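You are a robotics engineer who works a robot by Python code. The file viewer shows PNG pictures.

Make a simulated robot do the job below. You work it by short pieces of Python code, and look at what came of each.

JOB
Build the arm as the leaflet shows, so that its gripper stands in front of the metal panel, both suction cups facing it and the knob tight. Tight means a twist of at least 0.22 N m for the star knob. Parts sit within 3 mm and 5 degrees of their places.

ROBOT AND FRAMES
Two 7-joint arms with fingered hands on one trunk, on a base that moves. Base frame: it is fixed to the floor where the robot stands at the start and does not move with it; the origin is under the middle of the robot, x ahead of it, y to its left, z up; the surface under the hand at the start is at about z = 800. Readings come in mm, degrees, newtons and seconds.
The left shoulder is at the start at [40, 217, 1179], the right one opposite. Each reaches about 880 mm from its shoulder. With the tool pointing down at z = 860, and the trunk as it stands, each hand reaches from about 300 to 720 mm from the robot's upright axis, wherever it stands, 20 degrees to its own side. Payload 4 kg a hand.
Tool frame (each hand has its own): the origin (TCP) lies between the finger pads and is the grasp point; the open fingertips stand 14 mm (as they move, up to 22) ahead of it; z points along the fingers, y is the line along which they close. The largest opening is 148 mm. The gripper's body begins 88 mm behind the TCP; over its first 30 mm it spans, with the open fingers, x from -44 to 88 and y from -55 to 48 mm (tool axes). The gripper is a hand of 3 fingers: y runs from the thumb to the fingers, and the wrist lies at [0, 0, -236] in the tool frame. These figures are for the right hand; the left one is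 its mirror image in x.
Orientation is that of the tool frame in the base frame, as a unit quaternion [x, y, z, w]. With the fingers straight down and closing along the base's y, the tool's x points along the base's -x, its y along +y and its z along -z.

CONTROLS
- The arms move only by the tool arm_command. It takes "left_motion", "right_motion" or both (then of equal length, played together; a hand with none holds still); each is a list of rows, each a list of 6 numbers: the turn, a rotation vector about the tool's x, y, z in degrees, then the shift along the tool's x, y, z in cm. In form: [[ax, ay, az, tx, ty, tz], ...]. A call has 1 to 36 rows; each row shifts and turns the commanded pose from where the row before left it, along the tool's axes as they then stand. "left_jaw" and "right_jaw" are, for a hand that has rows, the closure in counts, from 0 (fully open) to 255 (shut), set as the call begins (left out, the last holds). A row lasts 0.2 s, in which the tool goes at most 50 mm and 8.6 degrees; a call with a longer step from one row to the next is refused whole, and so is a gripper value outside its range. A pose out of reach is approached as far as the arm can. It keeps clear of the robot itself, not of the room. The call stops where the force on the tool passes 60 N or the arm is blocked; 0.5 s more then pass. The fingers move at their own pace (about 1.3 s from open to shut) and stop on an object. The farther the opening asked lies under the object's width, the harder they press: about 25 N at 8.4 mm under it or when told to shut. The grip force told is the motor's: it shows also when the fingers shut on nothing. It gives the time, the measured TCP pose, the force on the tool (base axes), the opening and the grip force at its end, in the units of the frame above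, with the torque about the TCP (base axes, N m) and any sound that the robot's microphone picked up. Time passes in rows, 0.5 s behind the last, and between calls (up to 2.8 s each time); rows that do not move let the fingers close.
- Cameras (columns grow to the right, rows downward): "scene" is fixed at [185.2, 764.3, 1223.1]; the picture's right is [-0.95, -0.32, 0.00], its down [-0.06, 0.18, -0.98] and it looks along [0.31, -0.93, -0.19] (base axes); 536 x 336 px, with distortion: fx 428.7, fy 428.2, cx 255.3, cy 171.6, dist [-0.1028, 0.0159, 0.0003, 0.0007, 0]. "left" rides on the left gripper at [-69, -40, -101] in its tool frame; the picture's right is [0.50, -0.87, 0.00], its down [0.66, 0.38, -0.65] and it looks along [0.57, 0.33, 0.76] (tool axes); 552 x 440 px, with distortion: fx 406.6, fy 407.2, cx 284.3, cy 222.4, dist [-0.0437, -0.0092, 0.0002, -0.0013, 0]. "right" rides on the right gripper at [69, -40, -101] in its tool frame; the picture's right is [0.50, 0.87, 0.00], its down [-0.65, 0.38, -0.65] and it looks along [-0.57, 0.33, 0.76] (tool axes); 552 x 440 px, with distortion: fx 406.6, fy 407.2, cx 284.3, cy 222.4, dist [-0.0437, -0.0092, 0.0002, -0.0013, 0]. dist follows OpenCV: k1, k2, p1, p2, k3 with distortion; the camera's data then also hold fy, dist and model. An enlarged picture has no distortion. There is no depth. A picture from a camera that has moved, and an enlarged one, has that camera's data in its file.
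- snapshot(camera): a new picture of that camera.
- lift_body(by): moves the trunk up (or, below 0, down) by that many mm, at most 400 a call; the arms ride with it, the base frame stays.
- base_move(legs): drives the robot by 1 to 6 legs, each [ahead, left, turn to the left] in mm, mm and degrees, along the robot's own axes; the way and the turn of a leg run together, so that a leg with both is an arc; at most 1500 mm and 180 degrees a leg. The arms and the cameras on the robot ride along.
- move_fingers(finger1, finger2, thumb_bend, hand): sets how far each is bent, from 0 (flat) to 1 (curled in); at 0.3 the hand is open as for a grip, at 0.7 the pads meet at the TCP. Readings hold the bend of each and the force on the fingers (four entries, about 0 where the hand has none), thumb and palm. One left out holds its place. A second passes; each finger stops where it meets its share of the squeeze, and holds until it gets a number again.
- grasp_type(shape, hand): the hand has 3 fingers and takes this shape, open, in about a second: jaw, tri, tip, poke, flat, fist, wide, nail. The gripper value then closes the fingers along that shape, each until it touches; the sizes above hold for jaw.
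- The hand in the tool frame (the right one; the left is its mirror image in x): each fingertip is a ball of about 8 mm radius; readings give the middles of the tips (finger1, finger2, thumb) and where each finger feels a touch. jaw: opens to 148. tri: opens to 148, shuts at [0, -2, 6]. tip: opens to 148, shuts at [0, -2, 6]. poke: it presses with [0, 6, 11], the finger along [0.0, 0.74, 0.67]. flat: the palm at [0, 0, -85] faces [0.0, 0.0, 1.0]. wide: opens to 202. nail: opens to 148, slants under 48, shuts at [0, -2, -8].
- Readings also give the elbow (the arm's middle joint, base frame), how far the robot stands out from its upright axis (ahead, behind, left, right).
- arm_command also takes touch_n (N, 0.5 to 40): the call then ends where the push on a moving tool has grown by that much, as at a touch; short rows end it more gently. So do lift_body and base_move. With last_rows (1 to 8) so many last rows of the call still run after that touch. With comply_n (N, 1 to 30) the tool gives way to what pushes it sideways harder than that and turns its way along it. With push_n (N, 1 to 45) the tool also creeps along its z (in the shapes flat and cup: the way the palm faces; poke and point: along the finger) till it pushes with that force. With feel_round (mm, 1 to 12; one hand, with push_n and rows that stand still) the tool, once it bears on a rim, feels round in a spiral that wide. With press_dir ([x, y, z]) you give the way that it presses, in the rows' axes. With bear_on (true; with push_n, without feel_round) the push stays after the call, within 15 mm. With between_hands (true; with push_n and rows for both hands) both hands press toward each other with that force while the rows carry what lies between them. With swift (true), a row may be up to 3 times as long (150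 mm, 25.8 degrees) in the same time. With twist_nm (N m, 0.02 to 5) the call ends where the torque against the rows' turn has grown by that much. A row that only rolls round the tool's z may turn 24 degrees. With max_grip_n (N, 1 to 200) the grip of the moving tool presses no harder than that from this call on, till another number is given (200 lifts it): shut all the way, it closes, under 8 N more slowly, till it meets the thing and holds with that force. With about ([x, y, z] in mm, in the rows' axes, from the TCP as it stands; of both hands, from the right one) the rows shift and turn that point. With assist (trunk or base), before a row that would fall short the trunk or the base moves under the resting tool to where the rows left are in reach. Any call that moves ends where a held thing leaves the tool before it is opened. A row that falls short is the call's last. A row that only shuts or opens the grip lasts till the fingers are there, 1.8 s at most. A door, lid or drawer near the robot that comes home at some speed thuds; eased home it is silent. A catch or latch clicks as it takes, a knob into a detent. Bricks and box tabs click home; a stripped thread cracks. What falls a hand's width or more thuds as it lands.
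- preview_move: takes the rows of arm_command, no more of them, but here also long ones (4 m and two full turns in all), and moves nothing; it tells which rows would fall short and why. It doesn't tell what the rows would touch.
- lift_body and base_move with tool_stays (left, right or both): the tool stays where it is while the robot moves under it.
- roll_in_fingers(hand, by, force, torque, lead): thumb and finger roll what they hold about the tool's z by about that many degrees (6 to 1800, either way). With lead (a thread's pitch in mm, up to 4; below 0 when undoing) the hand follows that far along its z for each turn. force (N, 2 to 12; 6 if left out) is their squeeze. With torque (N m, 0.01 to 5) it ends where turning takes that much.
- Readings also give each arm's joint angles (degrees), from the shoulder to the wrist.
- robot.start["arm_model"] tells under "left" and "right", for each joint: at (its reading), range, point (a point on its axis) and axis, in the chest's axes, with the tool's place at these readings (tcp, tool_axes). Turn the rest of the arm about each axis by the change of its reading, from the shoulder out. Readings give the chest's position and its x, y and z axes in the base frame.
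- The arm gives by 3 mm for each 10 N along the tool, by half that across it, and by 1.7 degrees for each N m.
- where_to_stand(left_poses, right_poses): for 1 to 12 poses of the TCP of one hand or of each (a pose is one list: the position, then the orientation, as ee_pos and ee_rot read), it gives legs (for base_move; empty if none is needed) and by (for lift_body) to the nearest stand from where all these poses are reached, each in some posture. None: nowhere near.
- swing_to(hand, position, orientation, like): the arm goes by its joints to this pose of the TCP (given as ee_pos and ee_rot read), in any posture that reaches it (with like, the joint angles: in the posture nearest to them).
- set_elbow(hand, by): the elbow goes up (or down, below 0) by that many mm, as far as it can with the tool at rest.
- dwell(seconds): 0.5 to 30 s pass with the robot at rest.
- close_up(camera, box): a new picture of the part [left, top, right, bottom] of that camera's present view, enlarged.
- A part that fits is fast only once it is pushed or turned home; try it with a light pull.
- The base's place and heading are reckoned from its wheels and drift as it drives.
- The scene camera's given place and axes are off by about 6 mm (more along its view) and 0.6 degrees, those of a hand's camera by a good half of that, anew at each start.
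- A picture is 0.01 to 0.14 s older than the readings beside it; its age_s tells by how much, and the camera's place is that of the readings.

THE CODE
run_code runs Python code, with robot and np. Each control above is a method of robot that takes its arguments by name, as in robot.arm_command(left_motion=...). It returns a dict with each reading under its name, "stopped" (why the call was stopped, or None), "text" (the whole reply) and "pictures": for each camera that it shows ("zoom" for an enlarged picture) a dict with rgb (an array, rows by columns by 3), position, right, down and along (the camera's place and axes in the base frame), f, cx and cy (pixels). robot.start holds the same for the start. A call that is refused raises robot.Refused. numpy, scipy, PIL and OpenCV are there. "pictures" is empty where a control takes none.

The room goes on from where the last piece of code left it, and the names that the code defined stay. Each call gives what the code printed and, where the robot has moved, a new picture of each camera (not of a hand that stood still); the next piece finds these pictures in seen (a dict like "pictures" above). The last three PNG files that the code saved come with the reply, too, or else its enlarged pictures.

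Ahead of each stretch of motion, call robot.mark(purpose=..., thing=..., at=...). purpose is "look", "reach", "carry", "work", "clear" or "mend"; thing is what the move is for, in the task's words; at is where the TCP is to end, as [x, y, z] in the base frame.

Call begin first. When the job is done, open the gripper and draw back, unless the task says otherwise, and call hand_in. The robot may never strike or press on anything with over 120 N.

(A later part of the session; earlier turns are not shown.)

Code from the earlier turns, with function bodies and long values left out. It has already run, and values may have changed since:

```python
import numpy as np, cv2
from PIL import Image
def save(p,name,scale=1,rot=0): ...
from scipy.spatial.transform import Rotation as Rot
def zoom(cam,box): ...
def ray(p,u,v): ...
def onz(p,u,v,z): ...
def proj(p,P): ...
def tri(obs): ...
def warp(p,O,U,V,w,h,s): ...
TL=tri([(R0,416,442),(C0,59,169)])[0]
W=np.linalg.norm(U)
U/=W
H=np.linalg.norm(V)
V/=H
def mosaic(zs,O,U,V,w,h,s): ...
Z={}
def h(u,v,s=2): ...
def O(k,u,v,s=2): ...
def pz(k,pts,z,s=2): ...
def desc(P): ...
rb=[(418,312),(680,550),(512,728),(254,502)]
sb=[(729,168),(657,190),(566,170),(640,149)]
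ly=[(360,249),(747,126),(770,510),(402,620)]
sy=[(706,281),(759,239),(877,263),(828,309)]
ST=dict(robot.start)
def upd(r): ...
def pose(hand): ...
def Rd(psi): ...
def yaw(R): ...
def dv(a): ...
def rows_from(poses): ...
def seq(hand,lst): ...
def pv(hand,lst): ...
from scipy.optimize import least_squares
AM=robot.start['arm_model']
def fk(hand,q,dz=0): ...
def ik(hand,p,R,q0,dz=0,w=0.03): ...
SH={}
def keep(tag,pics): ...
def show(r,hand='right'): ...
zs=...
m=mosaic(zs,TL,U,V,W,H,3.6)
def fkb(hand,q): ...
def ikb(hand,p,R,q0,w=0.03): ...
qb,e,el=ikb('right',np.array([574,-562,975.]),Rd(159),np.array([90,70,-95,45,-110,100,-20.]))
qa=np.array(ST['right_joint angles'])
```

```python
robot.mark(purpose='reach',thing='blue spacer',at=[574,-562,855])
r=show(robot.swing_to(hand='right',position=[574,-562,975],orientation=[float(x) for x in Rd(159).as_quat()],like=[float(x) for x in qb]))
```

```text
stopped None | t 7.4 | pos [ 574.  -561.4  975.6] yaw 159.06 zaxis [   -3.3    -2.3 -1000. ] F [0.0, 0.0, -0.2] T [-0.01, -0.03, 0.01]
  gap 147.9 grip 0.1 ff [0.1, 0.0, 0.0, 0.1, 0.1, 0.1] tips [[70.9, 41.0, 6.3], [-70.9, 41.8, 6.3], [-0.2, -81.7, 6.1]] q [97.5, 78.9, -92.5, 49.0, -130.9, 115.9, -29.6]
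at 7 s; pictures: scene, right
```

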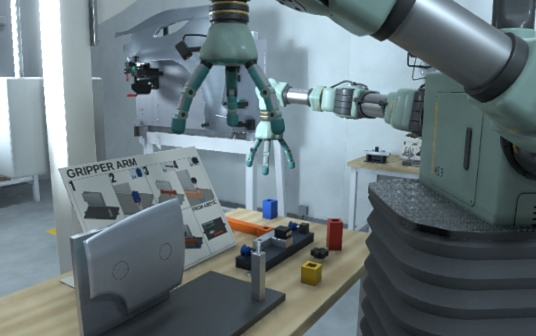

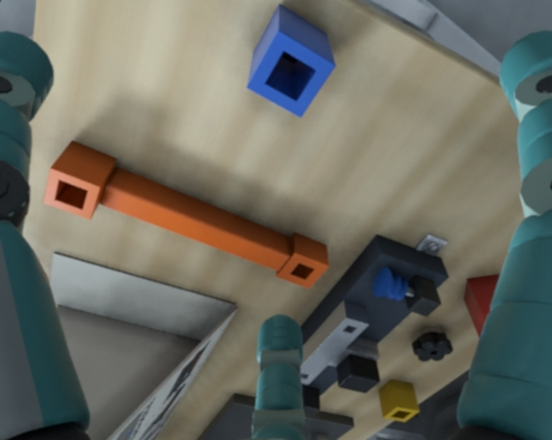

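```python
keep('t2',seen)
Z['r2_blue']=zoom('right',[220,0,370,122])
Z['r2_tall']=zoom('right',[30,130,150,228])
Z['r2_small']=zoom('right',[250,215,350,297])
for k,n in zip(['r2_blue','r2_tall','r2_small'],'abc'): save(Z[k],n+'.png',2)
for k,s in SH.items():
    if s['pose'] is not None:
        p,R=s['pose'];P=s['p']
        print(k,R.inv().apply(P['position']-p),R.inv().apply(P['along'])*1000,R.inv().apply(P['right'])*1000)
```

```text
t0_right [  70.2  -40.8 -101.5] [-568.   326.6  755.4] [500.8 865.5   2.4]
t0_left [-66.4 -40.2 -99.7] [564.6 327.2 757.7] [ 501.4 -865.2    0. ]
t1_right [  69.2  -39.7 -101.9] [-565.9  326.5  757.1] [499.7 866.3  -0.1]
t1_left [ -65.8  -41.1 -100.4] [566.  324.1 758. ] [ 499.2 -866.5   -2.3]
t2_right [ 70.7 -39.  -99.4] [-566.8  324.4  757.3] [498.6 866.9   1.8]
t2_left [ -66.   -40.6 -101.3] [565.8 325.2 757.7] [ 498.8 -866.7   -0.5]
at 7 s; pictures: a.png, b.png, c.png
```

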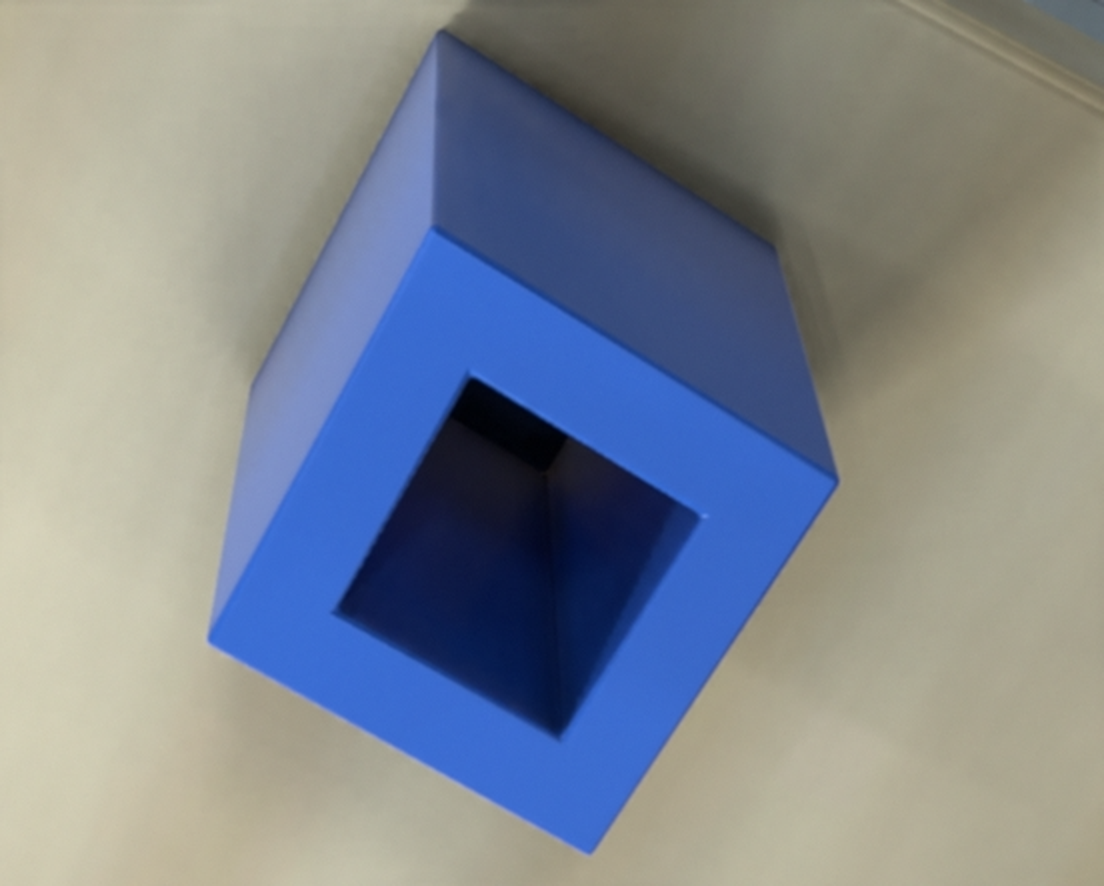

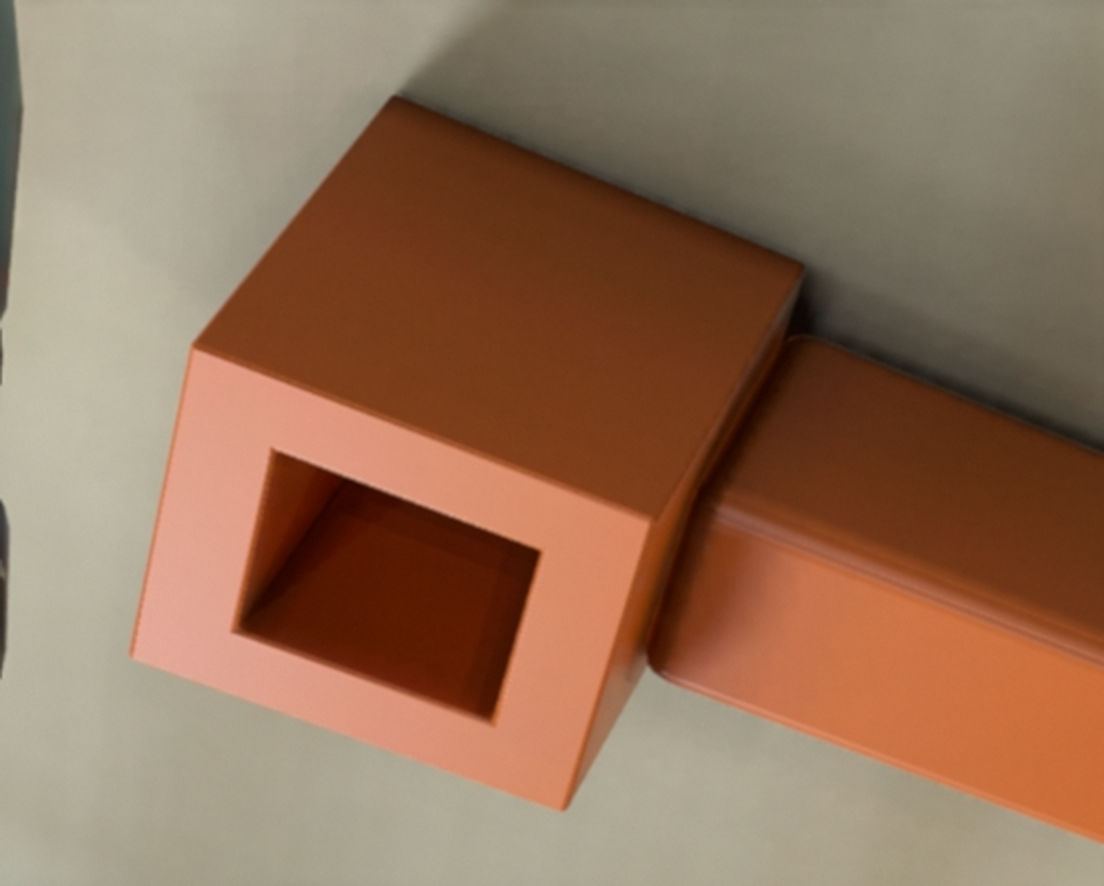

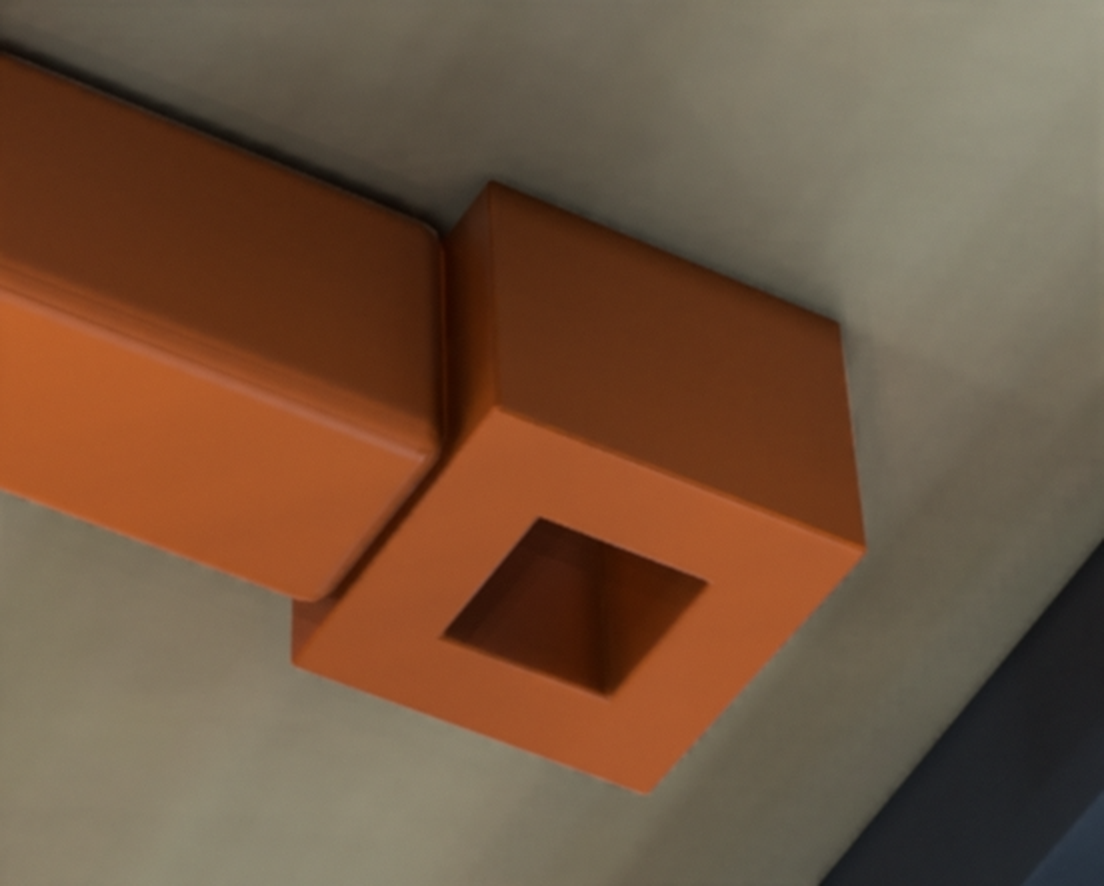

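```python
Z['r2_cup']=zoom('right',[355,228,475,324])
Z['r2_cross']=zoom('right',[290,295,420,400])
Z['r2_knob']=zoom('right',[360,320,490,428])
for k,n in zip(['r2_cup','r2_cross','r2_knob'],'abc'): save(Z[k],n+'.png',2)
```

```text
at 7 s; pictures: a.png, b.png, c.png
```

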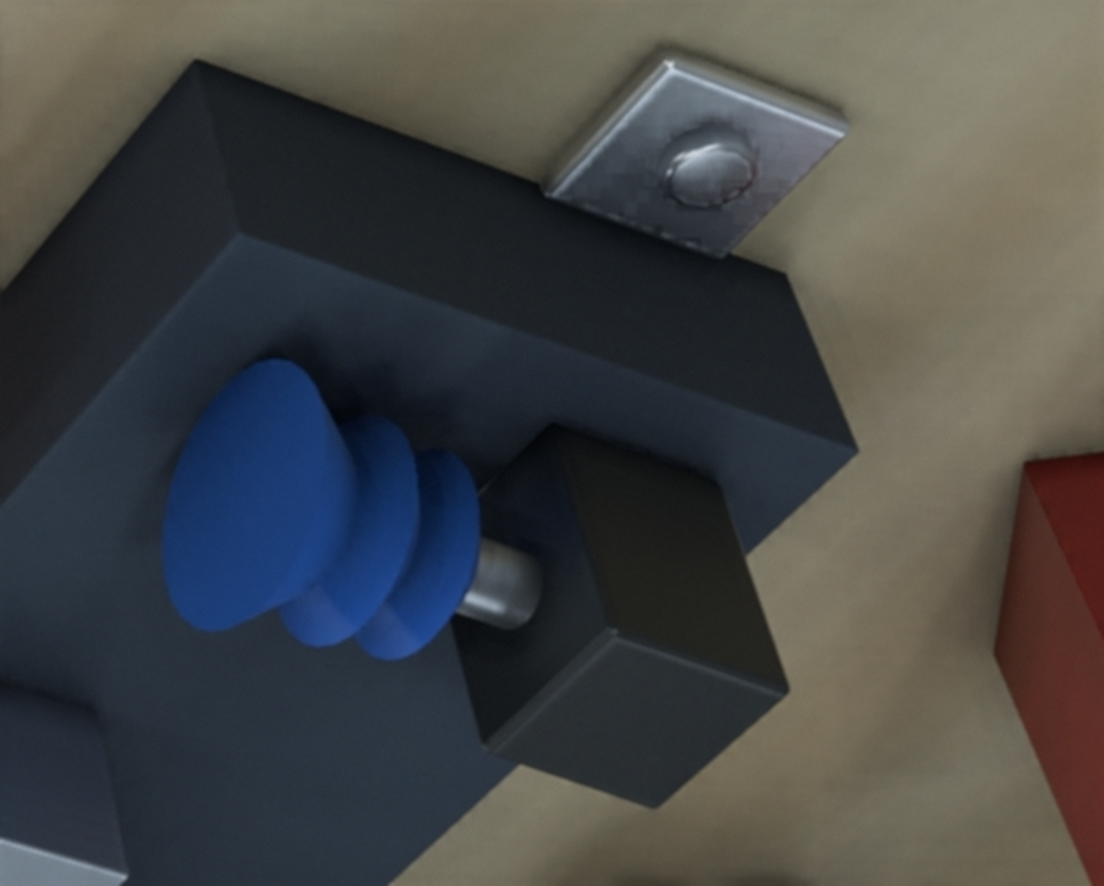

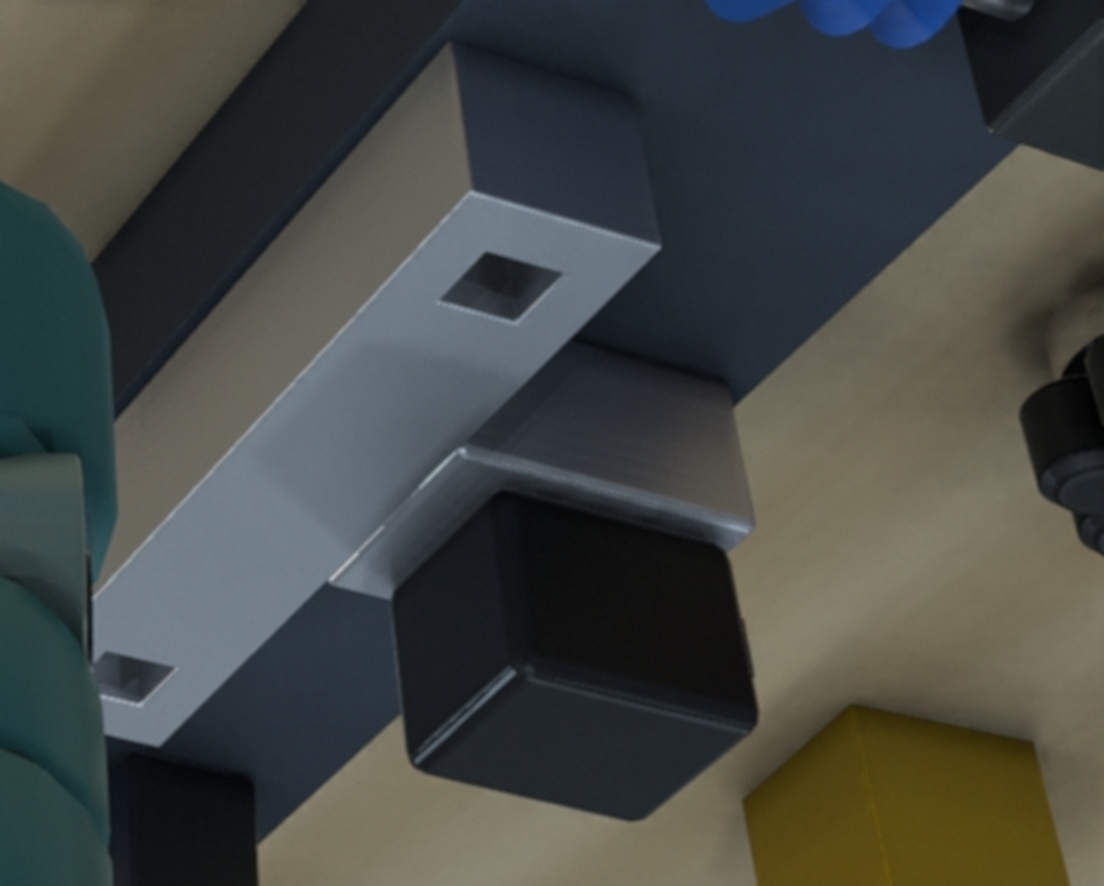

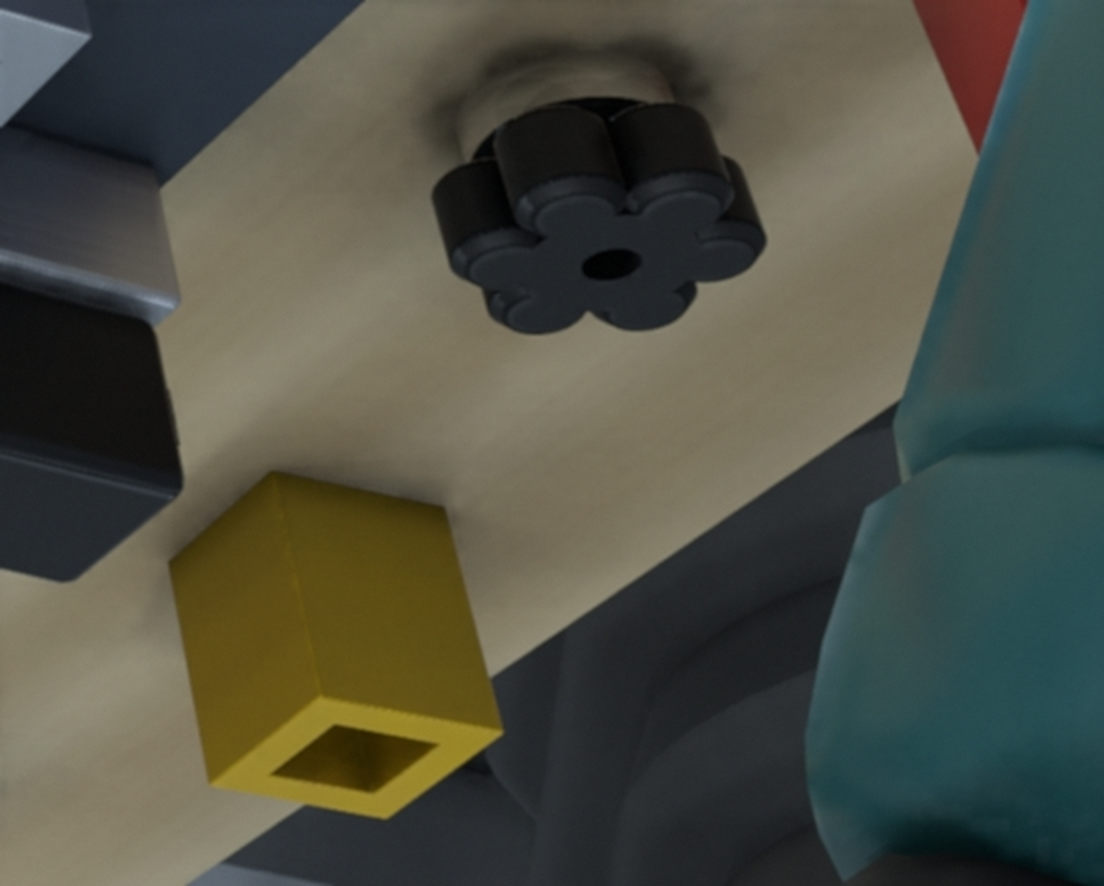

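```python
for k in ('t1_left','t2_left'): print(k,SH[k]['pose'][0],SH[k]['p']['position'],SH[k]['p']['along']*1000)
# ---------- model ----------
PR={}  # name:(value,sigma)
def P_(n,v,s): PR[n]=(float(v),float(s))
P_('zt',800,2)
for n,v,s in [('as',18,.3),('hs',10.5,1),('h_blue',60,1),('h_yel',40,1),('L',200,1),('h_tall',40,2),('h_small',28,3),('hsm',8.2,1),('ap',10,.1),('h_plate',16,2),('h_post',95,3),('h_stud',117,3),
  ('pl_u0',-34,10),('pl_u1',190,30),('pl_v0',-49,10),('pl_v1',310,30),('tr_u',35,10),('tr_v',150,20),('h_tray',24,4),
  ('bar_u',12.5,1),('bar_v',65,1),('h_bar',20,3),('bar_c',35,5),('hv',50,.5),('hh',5.2,1),('box_u',17,3),('box_v',15,3),('box_c',0,3),('h_box',42,5),('st_v',18,2),('st_u0',-18,.3),
  ('cb_u',10,2),('cb_v',10,2),('h_cb',26,4),('h_knob',22,3)]: P_(n,v,s)
def obj(n,x,y,a,s=10,sa=5):
    P_(n+'_x',x,s);P_(n+'_y',y,s);P_(n+'_a',a,sa)
obj('blue',573,-561,-21);obj('yel',346,-121,-13);obj('beam',717,-440,160.4);obj('post',426.5,20,-15.3);obj('tray',455,-262,-15.3);obj('cross',452,-262,-15.3);obj('cupA',412,-375,-15.3,15);obj('cupB',476,-140,-15.3,15);obj('knob',353,-258,0)
def rect(u0,u1,v0,v1,z): return np.array([[u0,v0,z],[u1,v0,z],[u1,v1,z],[u0,v1,z]],float)
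def sq(u,v,a,z): return rect(u-a,u+a,v-a,v+a,z)
def local(m,o,g):
    o=o.split('.')[0]
    if o in('blue','yel'):
        H=m['h_'+o]; return {'top':sq(0,0,m['as'],H),'bot':sq(0,0,m['as'],0),'hole':sq(0,0,m['hs'],H)}[g]
    if o=='beam':
        return {'ttop':sq(0,0,m['as'],m['h_tall']),'tbot':sq(0,0,m['as'],0),'thole':sq(0,0,m['hs'],m['h_tall']),'stop':sq(m['L'],0,m['as'],m['h_small']),'sbot':sq(m['L'],0,m['as'],0),'shole':sq(m['L'],0,m['hsm'],m['h_small'])}[g]
    if o=='post':
        return {'bot':sq(0,0,m['ap'],0),'top':sq(0,0,m['ap'],m['h_post']),'stud':np.array([[0,0,m['h_stud']]]),'ptop':rect(m['pl_u0'],m['pl_u1'],m['pl_v0'],m['pl_v1'],0),'pbot':rect(m['pl_u0'],m['pl_u1'],m['pl_v0'],m['pl_v1'],-m['h_plate'])}[g]
    if o=='tray':
        return {'top':rect(-m['tr_u'],m['tr_u'],-m['tr_v'],m['tr_v'],m['h_tray']),'bot':rect(-m['tr_u'],m['tr_u'],-m['tr_v'],m['tr_v'],0)}[g]
    if o=='cross':
        c=m['bar_c'];u=m['bar_u']
        return {'top':rect(c-u,c+u,-m['bar_v'],m['bar_v'],m['h_bar']),'bot':rect(c-u,c+u,-m['bar_v'],m['bar_v'],0),'holeR':sq(c,-m['hv'],m['hh'],m['h_bar']),'holeL':sq(c,m['hv'],m['hh'],m['h_bar']),
                'box':rect(m['box_c']-m['box_u'],m['box_c']+m['box_u'],-m['box_v'],m['box_v'],m['h_box']),'stop':rect(m['st_u0'],c-u,-m['st_v'],m['st_v'],m['h_bar']),'sbot':rect(m['st_u0'],c-u,-m['st_v'],m['st_v'],0)}[g]
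    if o in('cupA','cupB'):
        return {'top':rect(-m['cb_u'],m['cb_u'],-m['cb_v'],m['cb_v'],m['h_cb']),'bot':rect(-m['cb_u'],m['cb_u'],-m['cb_v'],m['cb_v'],0)}[g]
    if o=='knob': return {'c':np.array([[0,0,m['h_knob']]])}[g]
def z0(m,o):
    if o+'_z' in m: return m[o+'_z']
    return m['zt']+{'post':m['h_plate'],'cross':m['h_tray'],'cupA':m['h_tray'],'cupB':m['h_tray']}.get(o,0)
def frame(m,o):
    R=Rot.from_euler('z',m[o+'_a'],degrees=True)
    if o+'_rx' in m: R=R*Rot.from_rotvec([m[o+'_rx'],m[o+'_ry'],0],degrees=True)
    return np.array([m[o+'_x'],m[o+'_y'],z0(m,o)]),R.as_matrix()
def world(m,o,g):
    t,R=frame(m,o); return local(m,o,g)@R.T+t
def six(n,sp,sr):
    for i in range(3):
        if n+'_p%d'%i not in PR: P_(n+'_p%d'%i,0,sp);P_(n+'_r%d'%i,0,sr)
six('scene',7,.7);six('right',3,.35);six('left',3,.35)
P_('odo_x',0,3);P_('odo_y',0,3);P_('odo_a',0,.3)
def g6(m,n): return np.array([m[n+'_p%d'%i] for i in range(3)]),Rot.from_rotvec([m[n+'_r%d'%i] for i in range(3)],degrees=True).as_matrix()
def orth(p):
    A=np.stack([p['right'],p['down'],p['along']],1);u,_,v=np.linalg.svd(A);return u@v
def campose(m,shot):
    s=SH[shot];cam=s['cam']
    if 'A' not in s: s['A']=orth(s['p'])
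    A=s['A'];c=np.array(s['p']['position'],float)
    if cam!='scene' and shot+'_p0' in m:
        dp,dR=g6(m,shot);c=c+A@dp;A=A@dR
    dp,dR=g6(m,cam);c=c+A@dp;A=A@dR
    if shot.startswith('t0') and cam!='scene':
        Rz=Rot.from_euler('z',m['odo_a'],degrees=True).as_matrix();c=Rz@c+[m['odo_x'],m['odo_y'],0];A=Rz@A
    return c,A
ZS={}
for k in Z: ZS[k]={'r':'t0_right','l':'t0_left','s':'t0_scene','r1':'t1_right','r2':'t2_right'}[k.split('_')[0]]
def cal(m,k):
    c,A=campose(m,ZS[k]);p=dict(Z[k]);p.update(position=c,right=A[:,0],down=A[:,1],along=A[:,2]);return p
M={k:v[0] for k,v in PR.items()}
OBS=[]
def add(k,o,g,pts,sig=1.0,s=2):
    shot=ZS[k]
    if SH[shot]['cam']!='scene': six(shot,.5,.08)
    for kk,v in PR.items(): M.setdefault(kk,v[0])
    q=proj(cal(M,k),world(M,o,g))
    for pt in pts:
        uv=np.array(h(pt[0],pt[1],s));i=int(np.argmin(np.linalg.norm(q-uv,axis=1))) if len(pt)==2 else pt[2]
        OBS.append((k,o,g,i,uv,sig))
def solve(free=None,verbose=True):
    for kk,v in PR.items(): M.setdefault(kk,v[0])
    names=[n for n in PR if free is None or free(n)]
    v0=np.array([PR[n][0] for n in names]);sg=np.array([PR[n][1] for n in names])
    def res(x,raw=False):
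        m=dict(M);m.update(zip(names,x));cs={};ws={};out=[]
        for k,o,g,i,uv,sig in OBS:
            if ZS[k] not in cs: cs[ZS[k]]=campose(m,ZS[k])
            if (o,g) not in ws: ws[o,g]=world(m,o,g)
            c,A=cs[ZS[k]];d=(ws[o,g][i]-c)@A;p=Z[k]
            e=np.array([p['f']*d[0]/d[2]+p['cx'],p['f']*d[1]/d[2]+p['cy']])-uv
            out.append(e if raw else e/sig)
        if raw: return np.array(out)
        out=np.ravel(out);out=np.sign(out)*np.sqrt(8*(np.sqrt(1+out**2/4)-1))
        return np.r_[out,(x-v0)/sg,[f(m) for f in EXTRA]]
    s=least_squares(res,np.array([M[n] for n in names]),x_scale=sg,max_nfev=25)
    M.update(zip(names,s.x));SD.update(zip(names,np.sqrt(np.diag(np.linalg.inv(s.jac.T@s.jac)))))
    e=res(s.x,True)
    if verbose:
        print('rms px',np.sqrt((e**2).mean()).round(2),'n',len(e))
        for ob,x in zip(OBS,e):
            if np.linalg.norm(x)>2.5*ob[5]: print('  bad',ob[:4],ob[4]*2,x)
EXTRA=[];SD={}
def rep(*pre):
    print(' '.join('%s=%.2f(%.2f)'%(n,M[n],SD.get(n,0)) for n in PR if any(n.startswith(p) for p in pre)))
add('r_blue','blue','top',rb);add('r_blue','blue','bot',[(601,170),(829,391)]);add('r_blue','blue','hole',[(441,404),(592,542),(494,649),(338,515)])
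add('s_blue','blue','top',sb);add('s_blue','blue','bot',[(563,360),(655,381),(727,358)])
add('r2_blue','blue','top',[(434,227),(839,482),(591,855),(207,639)]);add('r2_blue','blue','bot',[(442,29),(775,246),(252,386)]);add('r2_blue','blue','hole',[(470,371),(706,517),(561,741),(332,612)])
add('l_yel','yel','top',ly);add('l_yel','yel','hole',[(447,305),(674,235),(688,458),(469,524)]);add('l_yel','yel','bot',[(274,146),(632,26),(318,497)])
add('s_post','yel','top',sy);add('s_post','yel','bot',[(703,416),(823,446),(872,397)])
add('r2_knob','yel','top',[(322,696),(503,733),(386,820),(209,783)]);add('r2_knob','yel','bot',[(273,471),(444,507),(169,563)])
add('r_beam','beam','stop',[(829,110),(946,236),(826,338),(708,219)]);add('r_beam','beam','shole',[(829,175),(883,232),(827,281),(772,226)]);add('r_beam','beam','sbot',[(839,63),(949,183)])
add('r_beam','beam','ttop',[(218,675),(336,765),(248,842),(128,751)]);add('r_beam','beam','thole',[(226,712),(292,764),(241,808),(172,758)]);add('r_beam','beam','tbot',[(259,587)])
add('r2_tall','beam','ttop',[(194,346),(652,519),(566,811),(131,656)]);add('r2_tall','beam','thole',[(272,447),(542,550),(495,725),(232,631)]);add('r2_tall','beam','tbot',[(395,95),(805,265)])
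add('r2_small','beam','stop',[(497,406),(866,549),(648,795),(292,664)]);add('r2_small','beam','shole',[(540,516),(710,582),(609,698),(441,637)]);add('r2_small','beam','sbot',[(492,180),(838,322)])
add('s_blue','beam','stop',[(508,477),(590,446),(695,473),(614,506)])
add('l_post','post','top',[(298,511),(514,452),(577,677),(369,730)]);add('l_post','post','bot',[(371,211),(552,164),(603,352)]);add('l_post','post','stud',[(422,685)]);add('l_post','post','ptop',[(1005,489)],2)
add('s_post','post','top',[(301,179),(416,171),(372,198)]);add('s_post','post','bot',[(300,549),(367,569),(411,539)]);add('s_post','post','stud',[(360,88)]);add('s_post','post','ptop',[(579,506)]);add('s_post','post','pbot',[(578,560)])
add('r1_post','post','top',[(548,669),(676,618),(695,721),(570,769)]);add('r1_post','post','bot',[(380,420),(489,374)]);add('r1_post','post','stud',[(671,764)]);add('r1_post','post','ptop',[(584,110)]);add('r1_post','post','pbot',[(555,81)])
add('r1_cup','post','ptop',[(433,835)]);add('r1_cup','post','pbot',[(427,801)]);add('r1_panel','post','ptop',[(910,286)]);add('s_panel','post','ptop',[(722,362)])
add('r_plate','post','ptop',[(432,398)]);add('r_plate','post','pbot',[(424,378),(872,82)])
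add('r_knob','knob','c',[(430,190)]);add('s_tray','knob','c',[(899,396)]);add('r2_knob','knob','c',[(611,264)])
add('r_tray','cross','top',[(375,342),(686,668),(616,723),(303,411)]);add('r_tray','cross','holeR',[(379,391),(406,419),(378,446),(350,418)])
add('r2_cross','cross','top',[(471,191),(661,246),(160,746)]);add('r2_cross','cross','bot',[(452,42)]);add('r1_cup','cross','top',[(166,109),(314,30)])
solve()
rep('zt','as','h','L','ap','pl_');rep('scene','right','left','odo');rep('blue','beam','post','knob','cross','bar');rep('t0','t1','t2')
```

```text
t1_left [ 433.1  146.3 1174.8] [ 508.7  127.6 1275. ] [-640.6  132.5 -756.3]
t2_left [ 433.5  145.6 1174.3] [ 509.1  127.5 1275.4] [-640.8  133.6 -756. ]
rms px 0.57 n 147
zt=798.89(1.50) as=17.77(0.04) hs=10.53(0.04) h_blue=59.78(0.25) h_yel=39.46(0.20) L=200.23(0.44) h_tall=39.61(0.20) h_small=27.67(0.16) hsm=8.34(0.07) ap=9.95(0.05) h_plate=15.49(0.35) h_post=95.92(0.36) h_stud=118.00(0.45) pl_u0=-34.36(0.23) pl_u1=164.95(0.46) pl_v0=-49.55(0.26) pl_v1=310.53(1.63) h_tray=26.30(0.39) h_bar=21.47(0.35) hv=49.97(0.29) hh=5.15(0.18) h_box=42.00(5.00) h_cb=26.00(4.00) h_knob=25.62(0.35)
scene_p0=-1.57(3.39) scene_r0=-0.08(0.06) scene_p1=-3.58(1.95) scene_r1=0.38(0.15) scene_p2=-3.61(2.93) scene_r2=-0.28(0.12) right_p0=1.14(1.41) right_r0=-0.07(0.07) right_p1=0.59(1.32) right_r1=-0.08(0.12) right_p2=-4.26(1.50) right_r2=0.11(0.12) left_p0=2.68(1.67) left_r0=-0.09(0.12) left_p1=-1.54(1.65) left_r1=0.16(0.16) left_p2=1.16(1.65) left_r2=0.08(0.16) odo_x=-0.93(1.28) odo_y=0.70(1.41) odo_a=-0.12(0.10)
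bar_u=12.76(0.12) bar_v=64.95(0.20) bar_c=34.35(4.48) blue_x=568.27(1.34) blue_y=-560.66(1.23) blue_a=-21.86(0.19) beam_x=713.95(1.16) beam_y=-441.05(1.07) beam_a=160.00(0.16) post_x=423.68(1.45) post_y=18.17(1.47) post_a=-15.83(0.18) cross_x=449.58(4.41) cross_y=-261.03(1.76) cross_a=-15.78(0.20) knob_x=348.47(1.32) knob_y=-256.50(1.50) knob_a=0.00(5.00)
t0_right_p0=0.08(0.49) t0_right_r0=0.02(0.06) t0_right_p1=0.05(0.47) t0_right_r1=0.02(0.07) t0_right_p2=0.01(0.46) t0_right_r2=0.03(0.07) t2_right_p0=-0.13(0.49) t2_right_r0=-0.04(0.06) t2_right_p1=0.06(0.48) t2_right_r1=-0.02(0.07) t2_right_p2=-0.23(0.44) t2_right_r2=-0.04(0.06) t0_left_p0=0.07(0.50) t0_left_r0=-0.00(0.08) t0_left_p1=-0.04(0.50) t0_left_r1=0.01(0.08) t0_left_p2=0.03(0.50) t0_left_r2=0.00(0.08) t1_right_p0=0.08(0.48) t1_right_r0=0.02(0.07) t1_right_p1=-0.10(0.48) t1_right_r1=-0.00(0.07) t1_right_p2=0.10(0.47) t1_right_r2=0.01(0.07)
at 7 s; pictures: none, as the robot has not moved
```

```python
def prof(n,kind='mj'):
    t=np.arange(1,n+1)/n
    if kind=='mj': return 0.5-0.5*np.cos(np.pi*t)
    if kind=='trap':
        a=0.22;v=1/(1-a)
        return np.where(t<a,v*t*t/(2*a),np.where(t>1-a,1-v*(1-t)**2/(2*a),v*(t-a/2)))
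    return t
def line(hand,p1,R1,n,kind='mj'):
    p0,R0=pose(hand);s=prof(n,kind);rv=(R0.inv()*R1).as_rotvec()
    return [(p0,R0)]+[(p0+(np.array(p1)-p0)*x,R0*Rot.from_rotvec(rv*x)) for x in s]
def chk(rows):
    a=np.array(rows);print('rows',len(a),'max turn %.1f max step %.1f'%(np.linalg.norm(a[:,:3],axis=1).max(),10*np.linalg.norm(a[:,3:],axis=1).max()));return rows
# left park: camera overlooks the build
pl,Rl=pose('left');Al=Rl.as_matrix().T@orth(SH['t2_left']['p'])
c=np.array([450,580,1205.]);al=np.array([490,210,925.])-c;al/=np.linalg.norm(al)
rt=np.cross([0,0,1.],al);rt/=np.linalg.norm(rt);dn=np.cross(al,rt)
RL=Rot.from_matrix(np.stack([rt,dn,al],1)@Al.T);PL=c-RL.apply([-66,-40.5,-100.5])
print(PL,yaw(RL),RL.as_matrix()[:,2]*100,ikb('left',PL,RL,np.array(ST['left_joint angles'])))
lrows=chk(rows_from(line('left',PL,RL,17,'trap')))
psi=M['blue_a']+180;G=np.array([M['blue_x'],M['blue_y'],856])+4*dv(psi)
rrows=chk(rows_from(line('right',G,Rd(psi),17)))
print(robot.preview_move(left_motion=lrows,right_motion=rrows)['text'])
print([PL+RL.apply(t) for t in ST['left_fingertips']])
```

```text
[ 458.2  483.3 1123.3] 215.51461480687837 [  2.2 -21.2 -97.7] (array([ 107.7,   37.6,  -91.1,   59.1, -116.8,  129.2,   -3.1]), np.float64(0.009721509033330184), array([ 184.7,  523.1, 1275.8]))
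rows 17 max turn 8.2 max step 25.8
rows 17 max turn 0.1 max step 11.1
every row is in reach
left fingertips at the last pose, as now bent (base frame): [[381.0, 514.0, 1109.0], [465.0, 402.0, 1135.0], [523.0, 529.0, 1109.0]]
right fingertips at the last pose, as now bent (base frame): [[500.0, -610.0, 849.0], [553.0, -478.0, 850.0], [641.0, -590.0, 850.0]]
[array([ 383.2,  514. , 1108.7]), array([ 466.5,  402.5, 1135.8]), array([ 524.8,  529.7, 1108.1])]
at 7 s; pictures: scene
```

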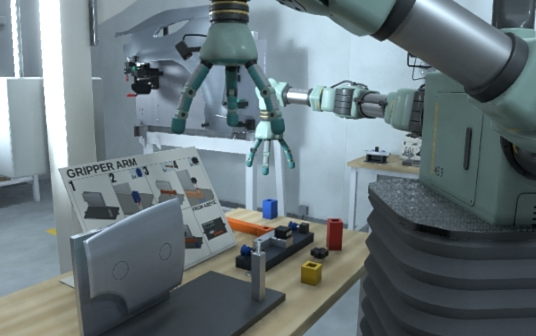

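```python
print('neighbour box foot',onz(cal(M,'r1_panel'),*h(157,830),799),onz(cal(M,'r1_panel'),*h(428,766),799))
robot.mark(purpose='reach',thing='blue spacer',at=[float(x) for x in G])
r=show(robot.arm_command(left_motion=lrows,right_motion=rrows,right_jaw=134))
print(G,psi,'left',r['left_ee_pos'],PL,r['left_joint angles'])
```

```text
neighbour box foot [940.3 465.9 799. ] [800.  510.2 799. ]
stopped None | t 12.0 | pos [ 564.1 -558.5  855.5] yaw 158.14 zaxis [    2.2     3.9 -1000. ] F [0.5, -0.2, -0.1] T [-0.02, 0.03, 0.03]
  gap 69.7 grip 0.1 ff [0.0, 0.0, 0.1, 0.1, 0.0, 0.1] tips [[36.9, 20.9, 6.3], [-36.8, 22.2, 5.5], [-0.2, -43.6, 7.0]] q [78.2, 79.4, -95.1, 50.7, -107.3, 89.9, -16.3]
   left joints allow a turn about the tool's z of : [170.0, -200.0]
   right joints allow a turn about the tool's z of : [190.0, -150.0]
[ 564.6 -559.2  856. ] 158.14077711027952 left [455.4, 483.5, 1122.2] [ 458.2  483.3 1123.3] [108.7, 38.8, -92.0, 61.0, -115.5, 128.6, -2.2]
at 12 s; pictures: scene, right, left
```

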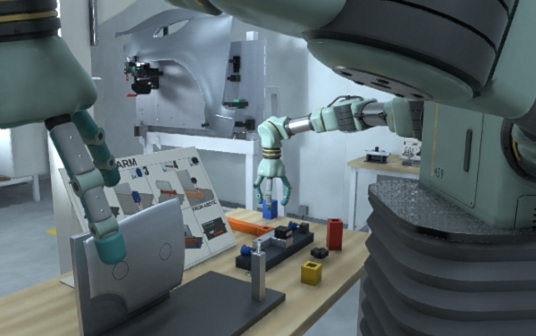

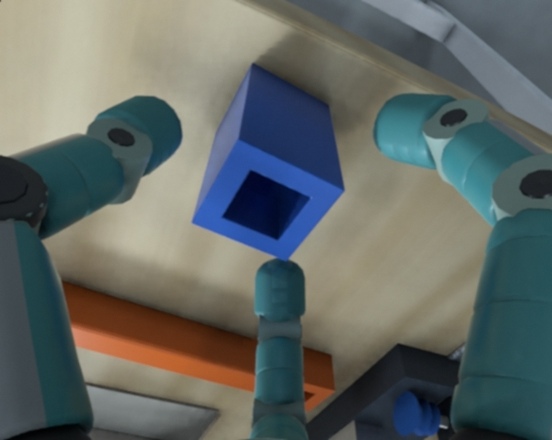

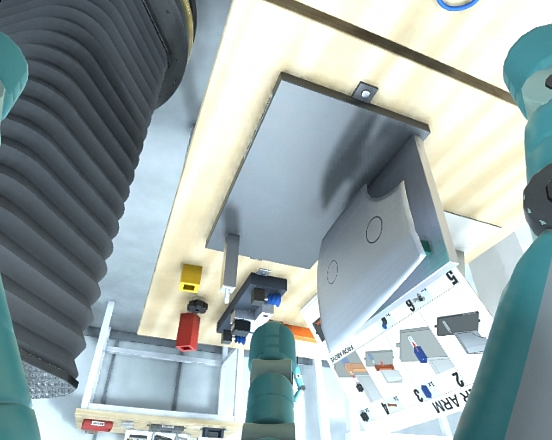

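```python
keep('t3',seen)
def zz(k,shot,box):
    Z[k]=zoom(SH[shot]['cam'],box);ZS[k]=shot;return Z[k]
from PIL import ImageDraw
def overlay(k,name,groups=(),tips=None,pts=None,s=2,rad=8,gain=1.0):
    p=cal(M,k);a=np.asarray(p['rgb']).astype(float)
    if gain!=1: a=255*(a/255)**(1/gain)
    im=Image.fromarray(a.clip(0,255).astype(np.uint8));im=im.resize((im.width*s,im.height*s),Image.LANCZOS);d=ImageDraw.Draw(im)
    T=lambda q:(np.asarray(q)+.5)*s-.5
    for o,g in groups:
        for q in T(proj(p,world(M,o,g))): d.ellipse([q[0]-2,q[1]-2,q[0]+2,q[1]+2],outline=(255,255,0))
    if pts is not None:
        for q in T(proj(p,np.array(pts))): d.ellipse([q[0]-2,q[1]-2,q[0]+2,q[1]+2],outline=(0,255,0))
    if tips is not None:
        for c in tips:
            v=c-p['position'];v/=np.linalg.norm(v);e1=np.cross(v,p['right']);e1/=np.linalg.norm(e1);e2=np.cross(v,e1)
            q=T(proj(p,np.array([c+rad*(np.cos(t)*e1+np.sin(t)*e2) for t in np.linspace(0,2*np.pi,60)])))
            d.line([tuple(x) for x in q],fill=(255,0,0))
    im.save(name)
def tipsw(hand='right'):
    p,R=pose(hand);return [p+R.apply(t) for t in ST[hand+'_fingertips']]
zz('r3_all','t3_right',[70,30,480,350]);overlay('r3_all','a.png',[('blue','top'),('blue','bot')],tipsw())
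zz('r3_blue','t3_right',[150,50,410,270]);overlay('r3_blue','b.png',[('blue','top'),('blue','bot'),('blue','hole')])
zz('s3_blue','t3_scene',[235,170,315,225]);overlay('s3_blue','c.png',[('blue','top'),('blue','bot')],tipsw())
for k in ('t3_right','t3_left'):
    p,R=SH[k]['pose'];P=SH[k]['p'];print(k,R.inv().apply(P['position']-p),R.inv().apply(P['along'])*1000,R.inv().apply(P['right'])*1000)
```

```text
t3_right [  69.4  -40.  -100.1] [-565.1  326.3  757.8] [498.5 866.8  -1.5]
t3_left [ -68.8  -40.2 -100.4] [564.7 327.6 757.6] [ 499.6 -866.3    2.1]
at 12 s; pictures: a.png, b.png, c.png
```

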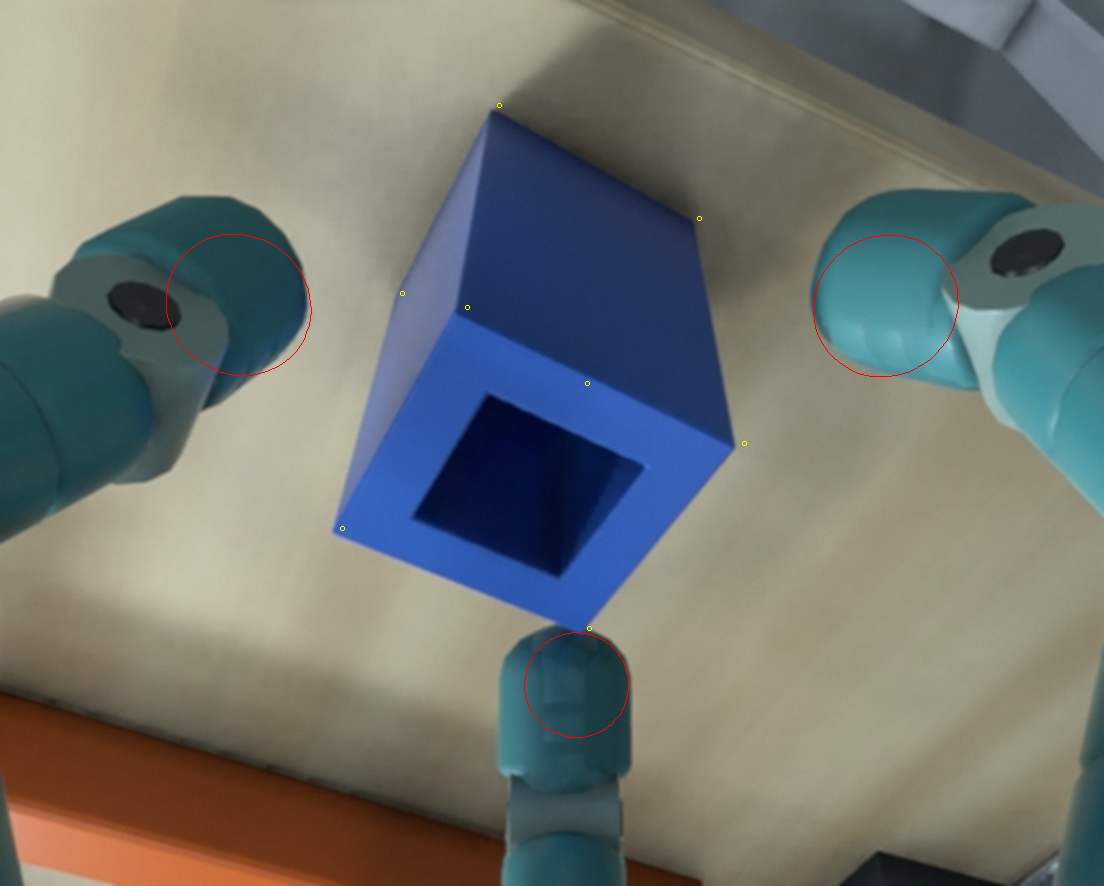

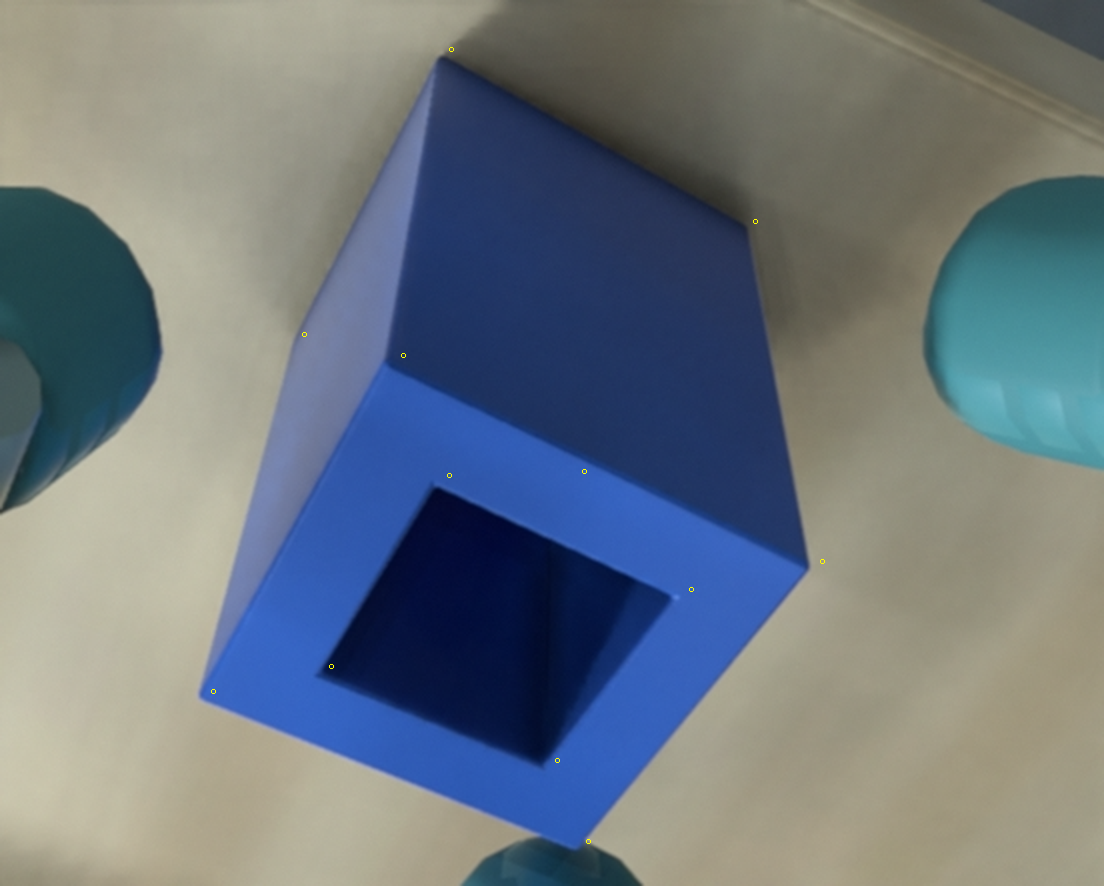

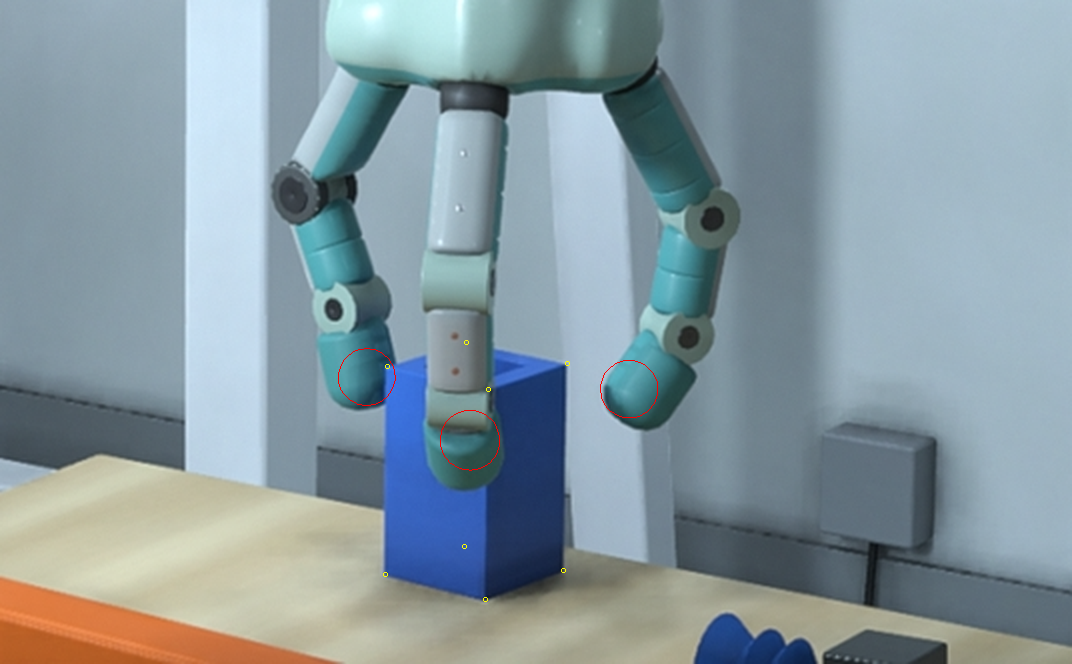

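```python
add('r3_blue','blue','top',[(387,362),(810,569),(578,851),(199,696)]);add('r3_blue','blue','bot',[(440,55),(748,228),(295,341)]);add('r3_blue','blue','hole',[(433,482),(679,598),(544,768),(316,676)])
# nominal mount
a_=np.radians(40.9);rt=np.array([.5,.866025,0]);al=np.array([-np.sin(a_)*.866025,np.sin(a_)*.5,np.cos(a_)]);AN=np.stack([rt,np.cross(al,rt),al],1);CN=np.array([69.3,-40,-101])
def mount(m):
    dp,dR=g6(m,'right');return CN+AN@dp,AN@dR
def sym_res(m):
    c,A=mount(m);p=Z['r3_all'];d=(np.array([-43*.866,21.5,4])-c)@A
    return ((p['f']*d[0]/d[2]+p['cx'])-h(565.5,0)[0])/1.0
EXTRA.append(sym_res)
solve();rep('zt','as','h_bl','right','blue','post','t2','t3')
def handpose(shot):
    c,A=campose(M,shot);cm,Am=mount(M);R=A@Am.T;return c-R@cm,Rot.from_matrix(R)
def inhand(shot,o):
    p,R=handpose(shot);t,Ro=frame(M,o);return R.inv().apply(t-p),(R.inv()*Rot.from_matrix(Ro))
p,R=handpose('t3_right');print(p,yaw(R),pose('right')[0],inhand('t3_right','blue')[0])
zz('l3_post','t3_left',[170,215,300,335]);overlay('l3_post','a.png',[('post','top'),('post','bot'),('post','stud'),('post','ptop'),('yel','top'),('knob','c')])
zz('l3_plate','t3_left',[260,55,450,190]);overlay('l3_plate','b.png',[('post','ptop'),('post','pbot')])
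```

```text
rms px 0.57 n 158
zt=799.16(1.47) as=17.76(0.04) h_blue=59.64(0.22) blue_x=567.96(0.52) blue_y=-560.04(1.14) blue_a=-21.85(0.17) post_x=423.63(1.26) post_y=18.18(1.35) post_a=-15.84(0.17) right_p0=2.02(0.48) right_r0=-0.05(0.07) right_p1=0.82(1.30) right_r1=-0.11(0.11) right_p2=-3.56(1.41) right_r2=0.08(0.12) t2_right_p0=-0.62(0.38) t2_right_r0=-0.08(0.06) t2_right_p1=0.26(0.37) t2_right_r1=-0.03(0.06) t2_right_p2=-0.39(0.36) t2_right_r2=-0.03(0.06) t3_right_p0=0.49(0.37) t3_right_r0=0.04(0.07) t3_right_p1=-0.18(0.38) t3_right_r1=-0.00(0.07) t3_right_p2=0.27(0.39) t3_right_r2=-0.02(0.07)
[ 563.6 -559.   854. ] 158.05908610191855 [ 564.1 -558.5  855.5] [-0.6 -4.3 54.8]
at 12 s; pictures: a.png, b.png
```

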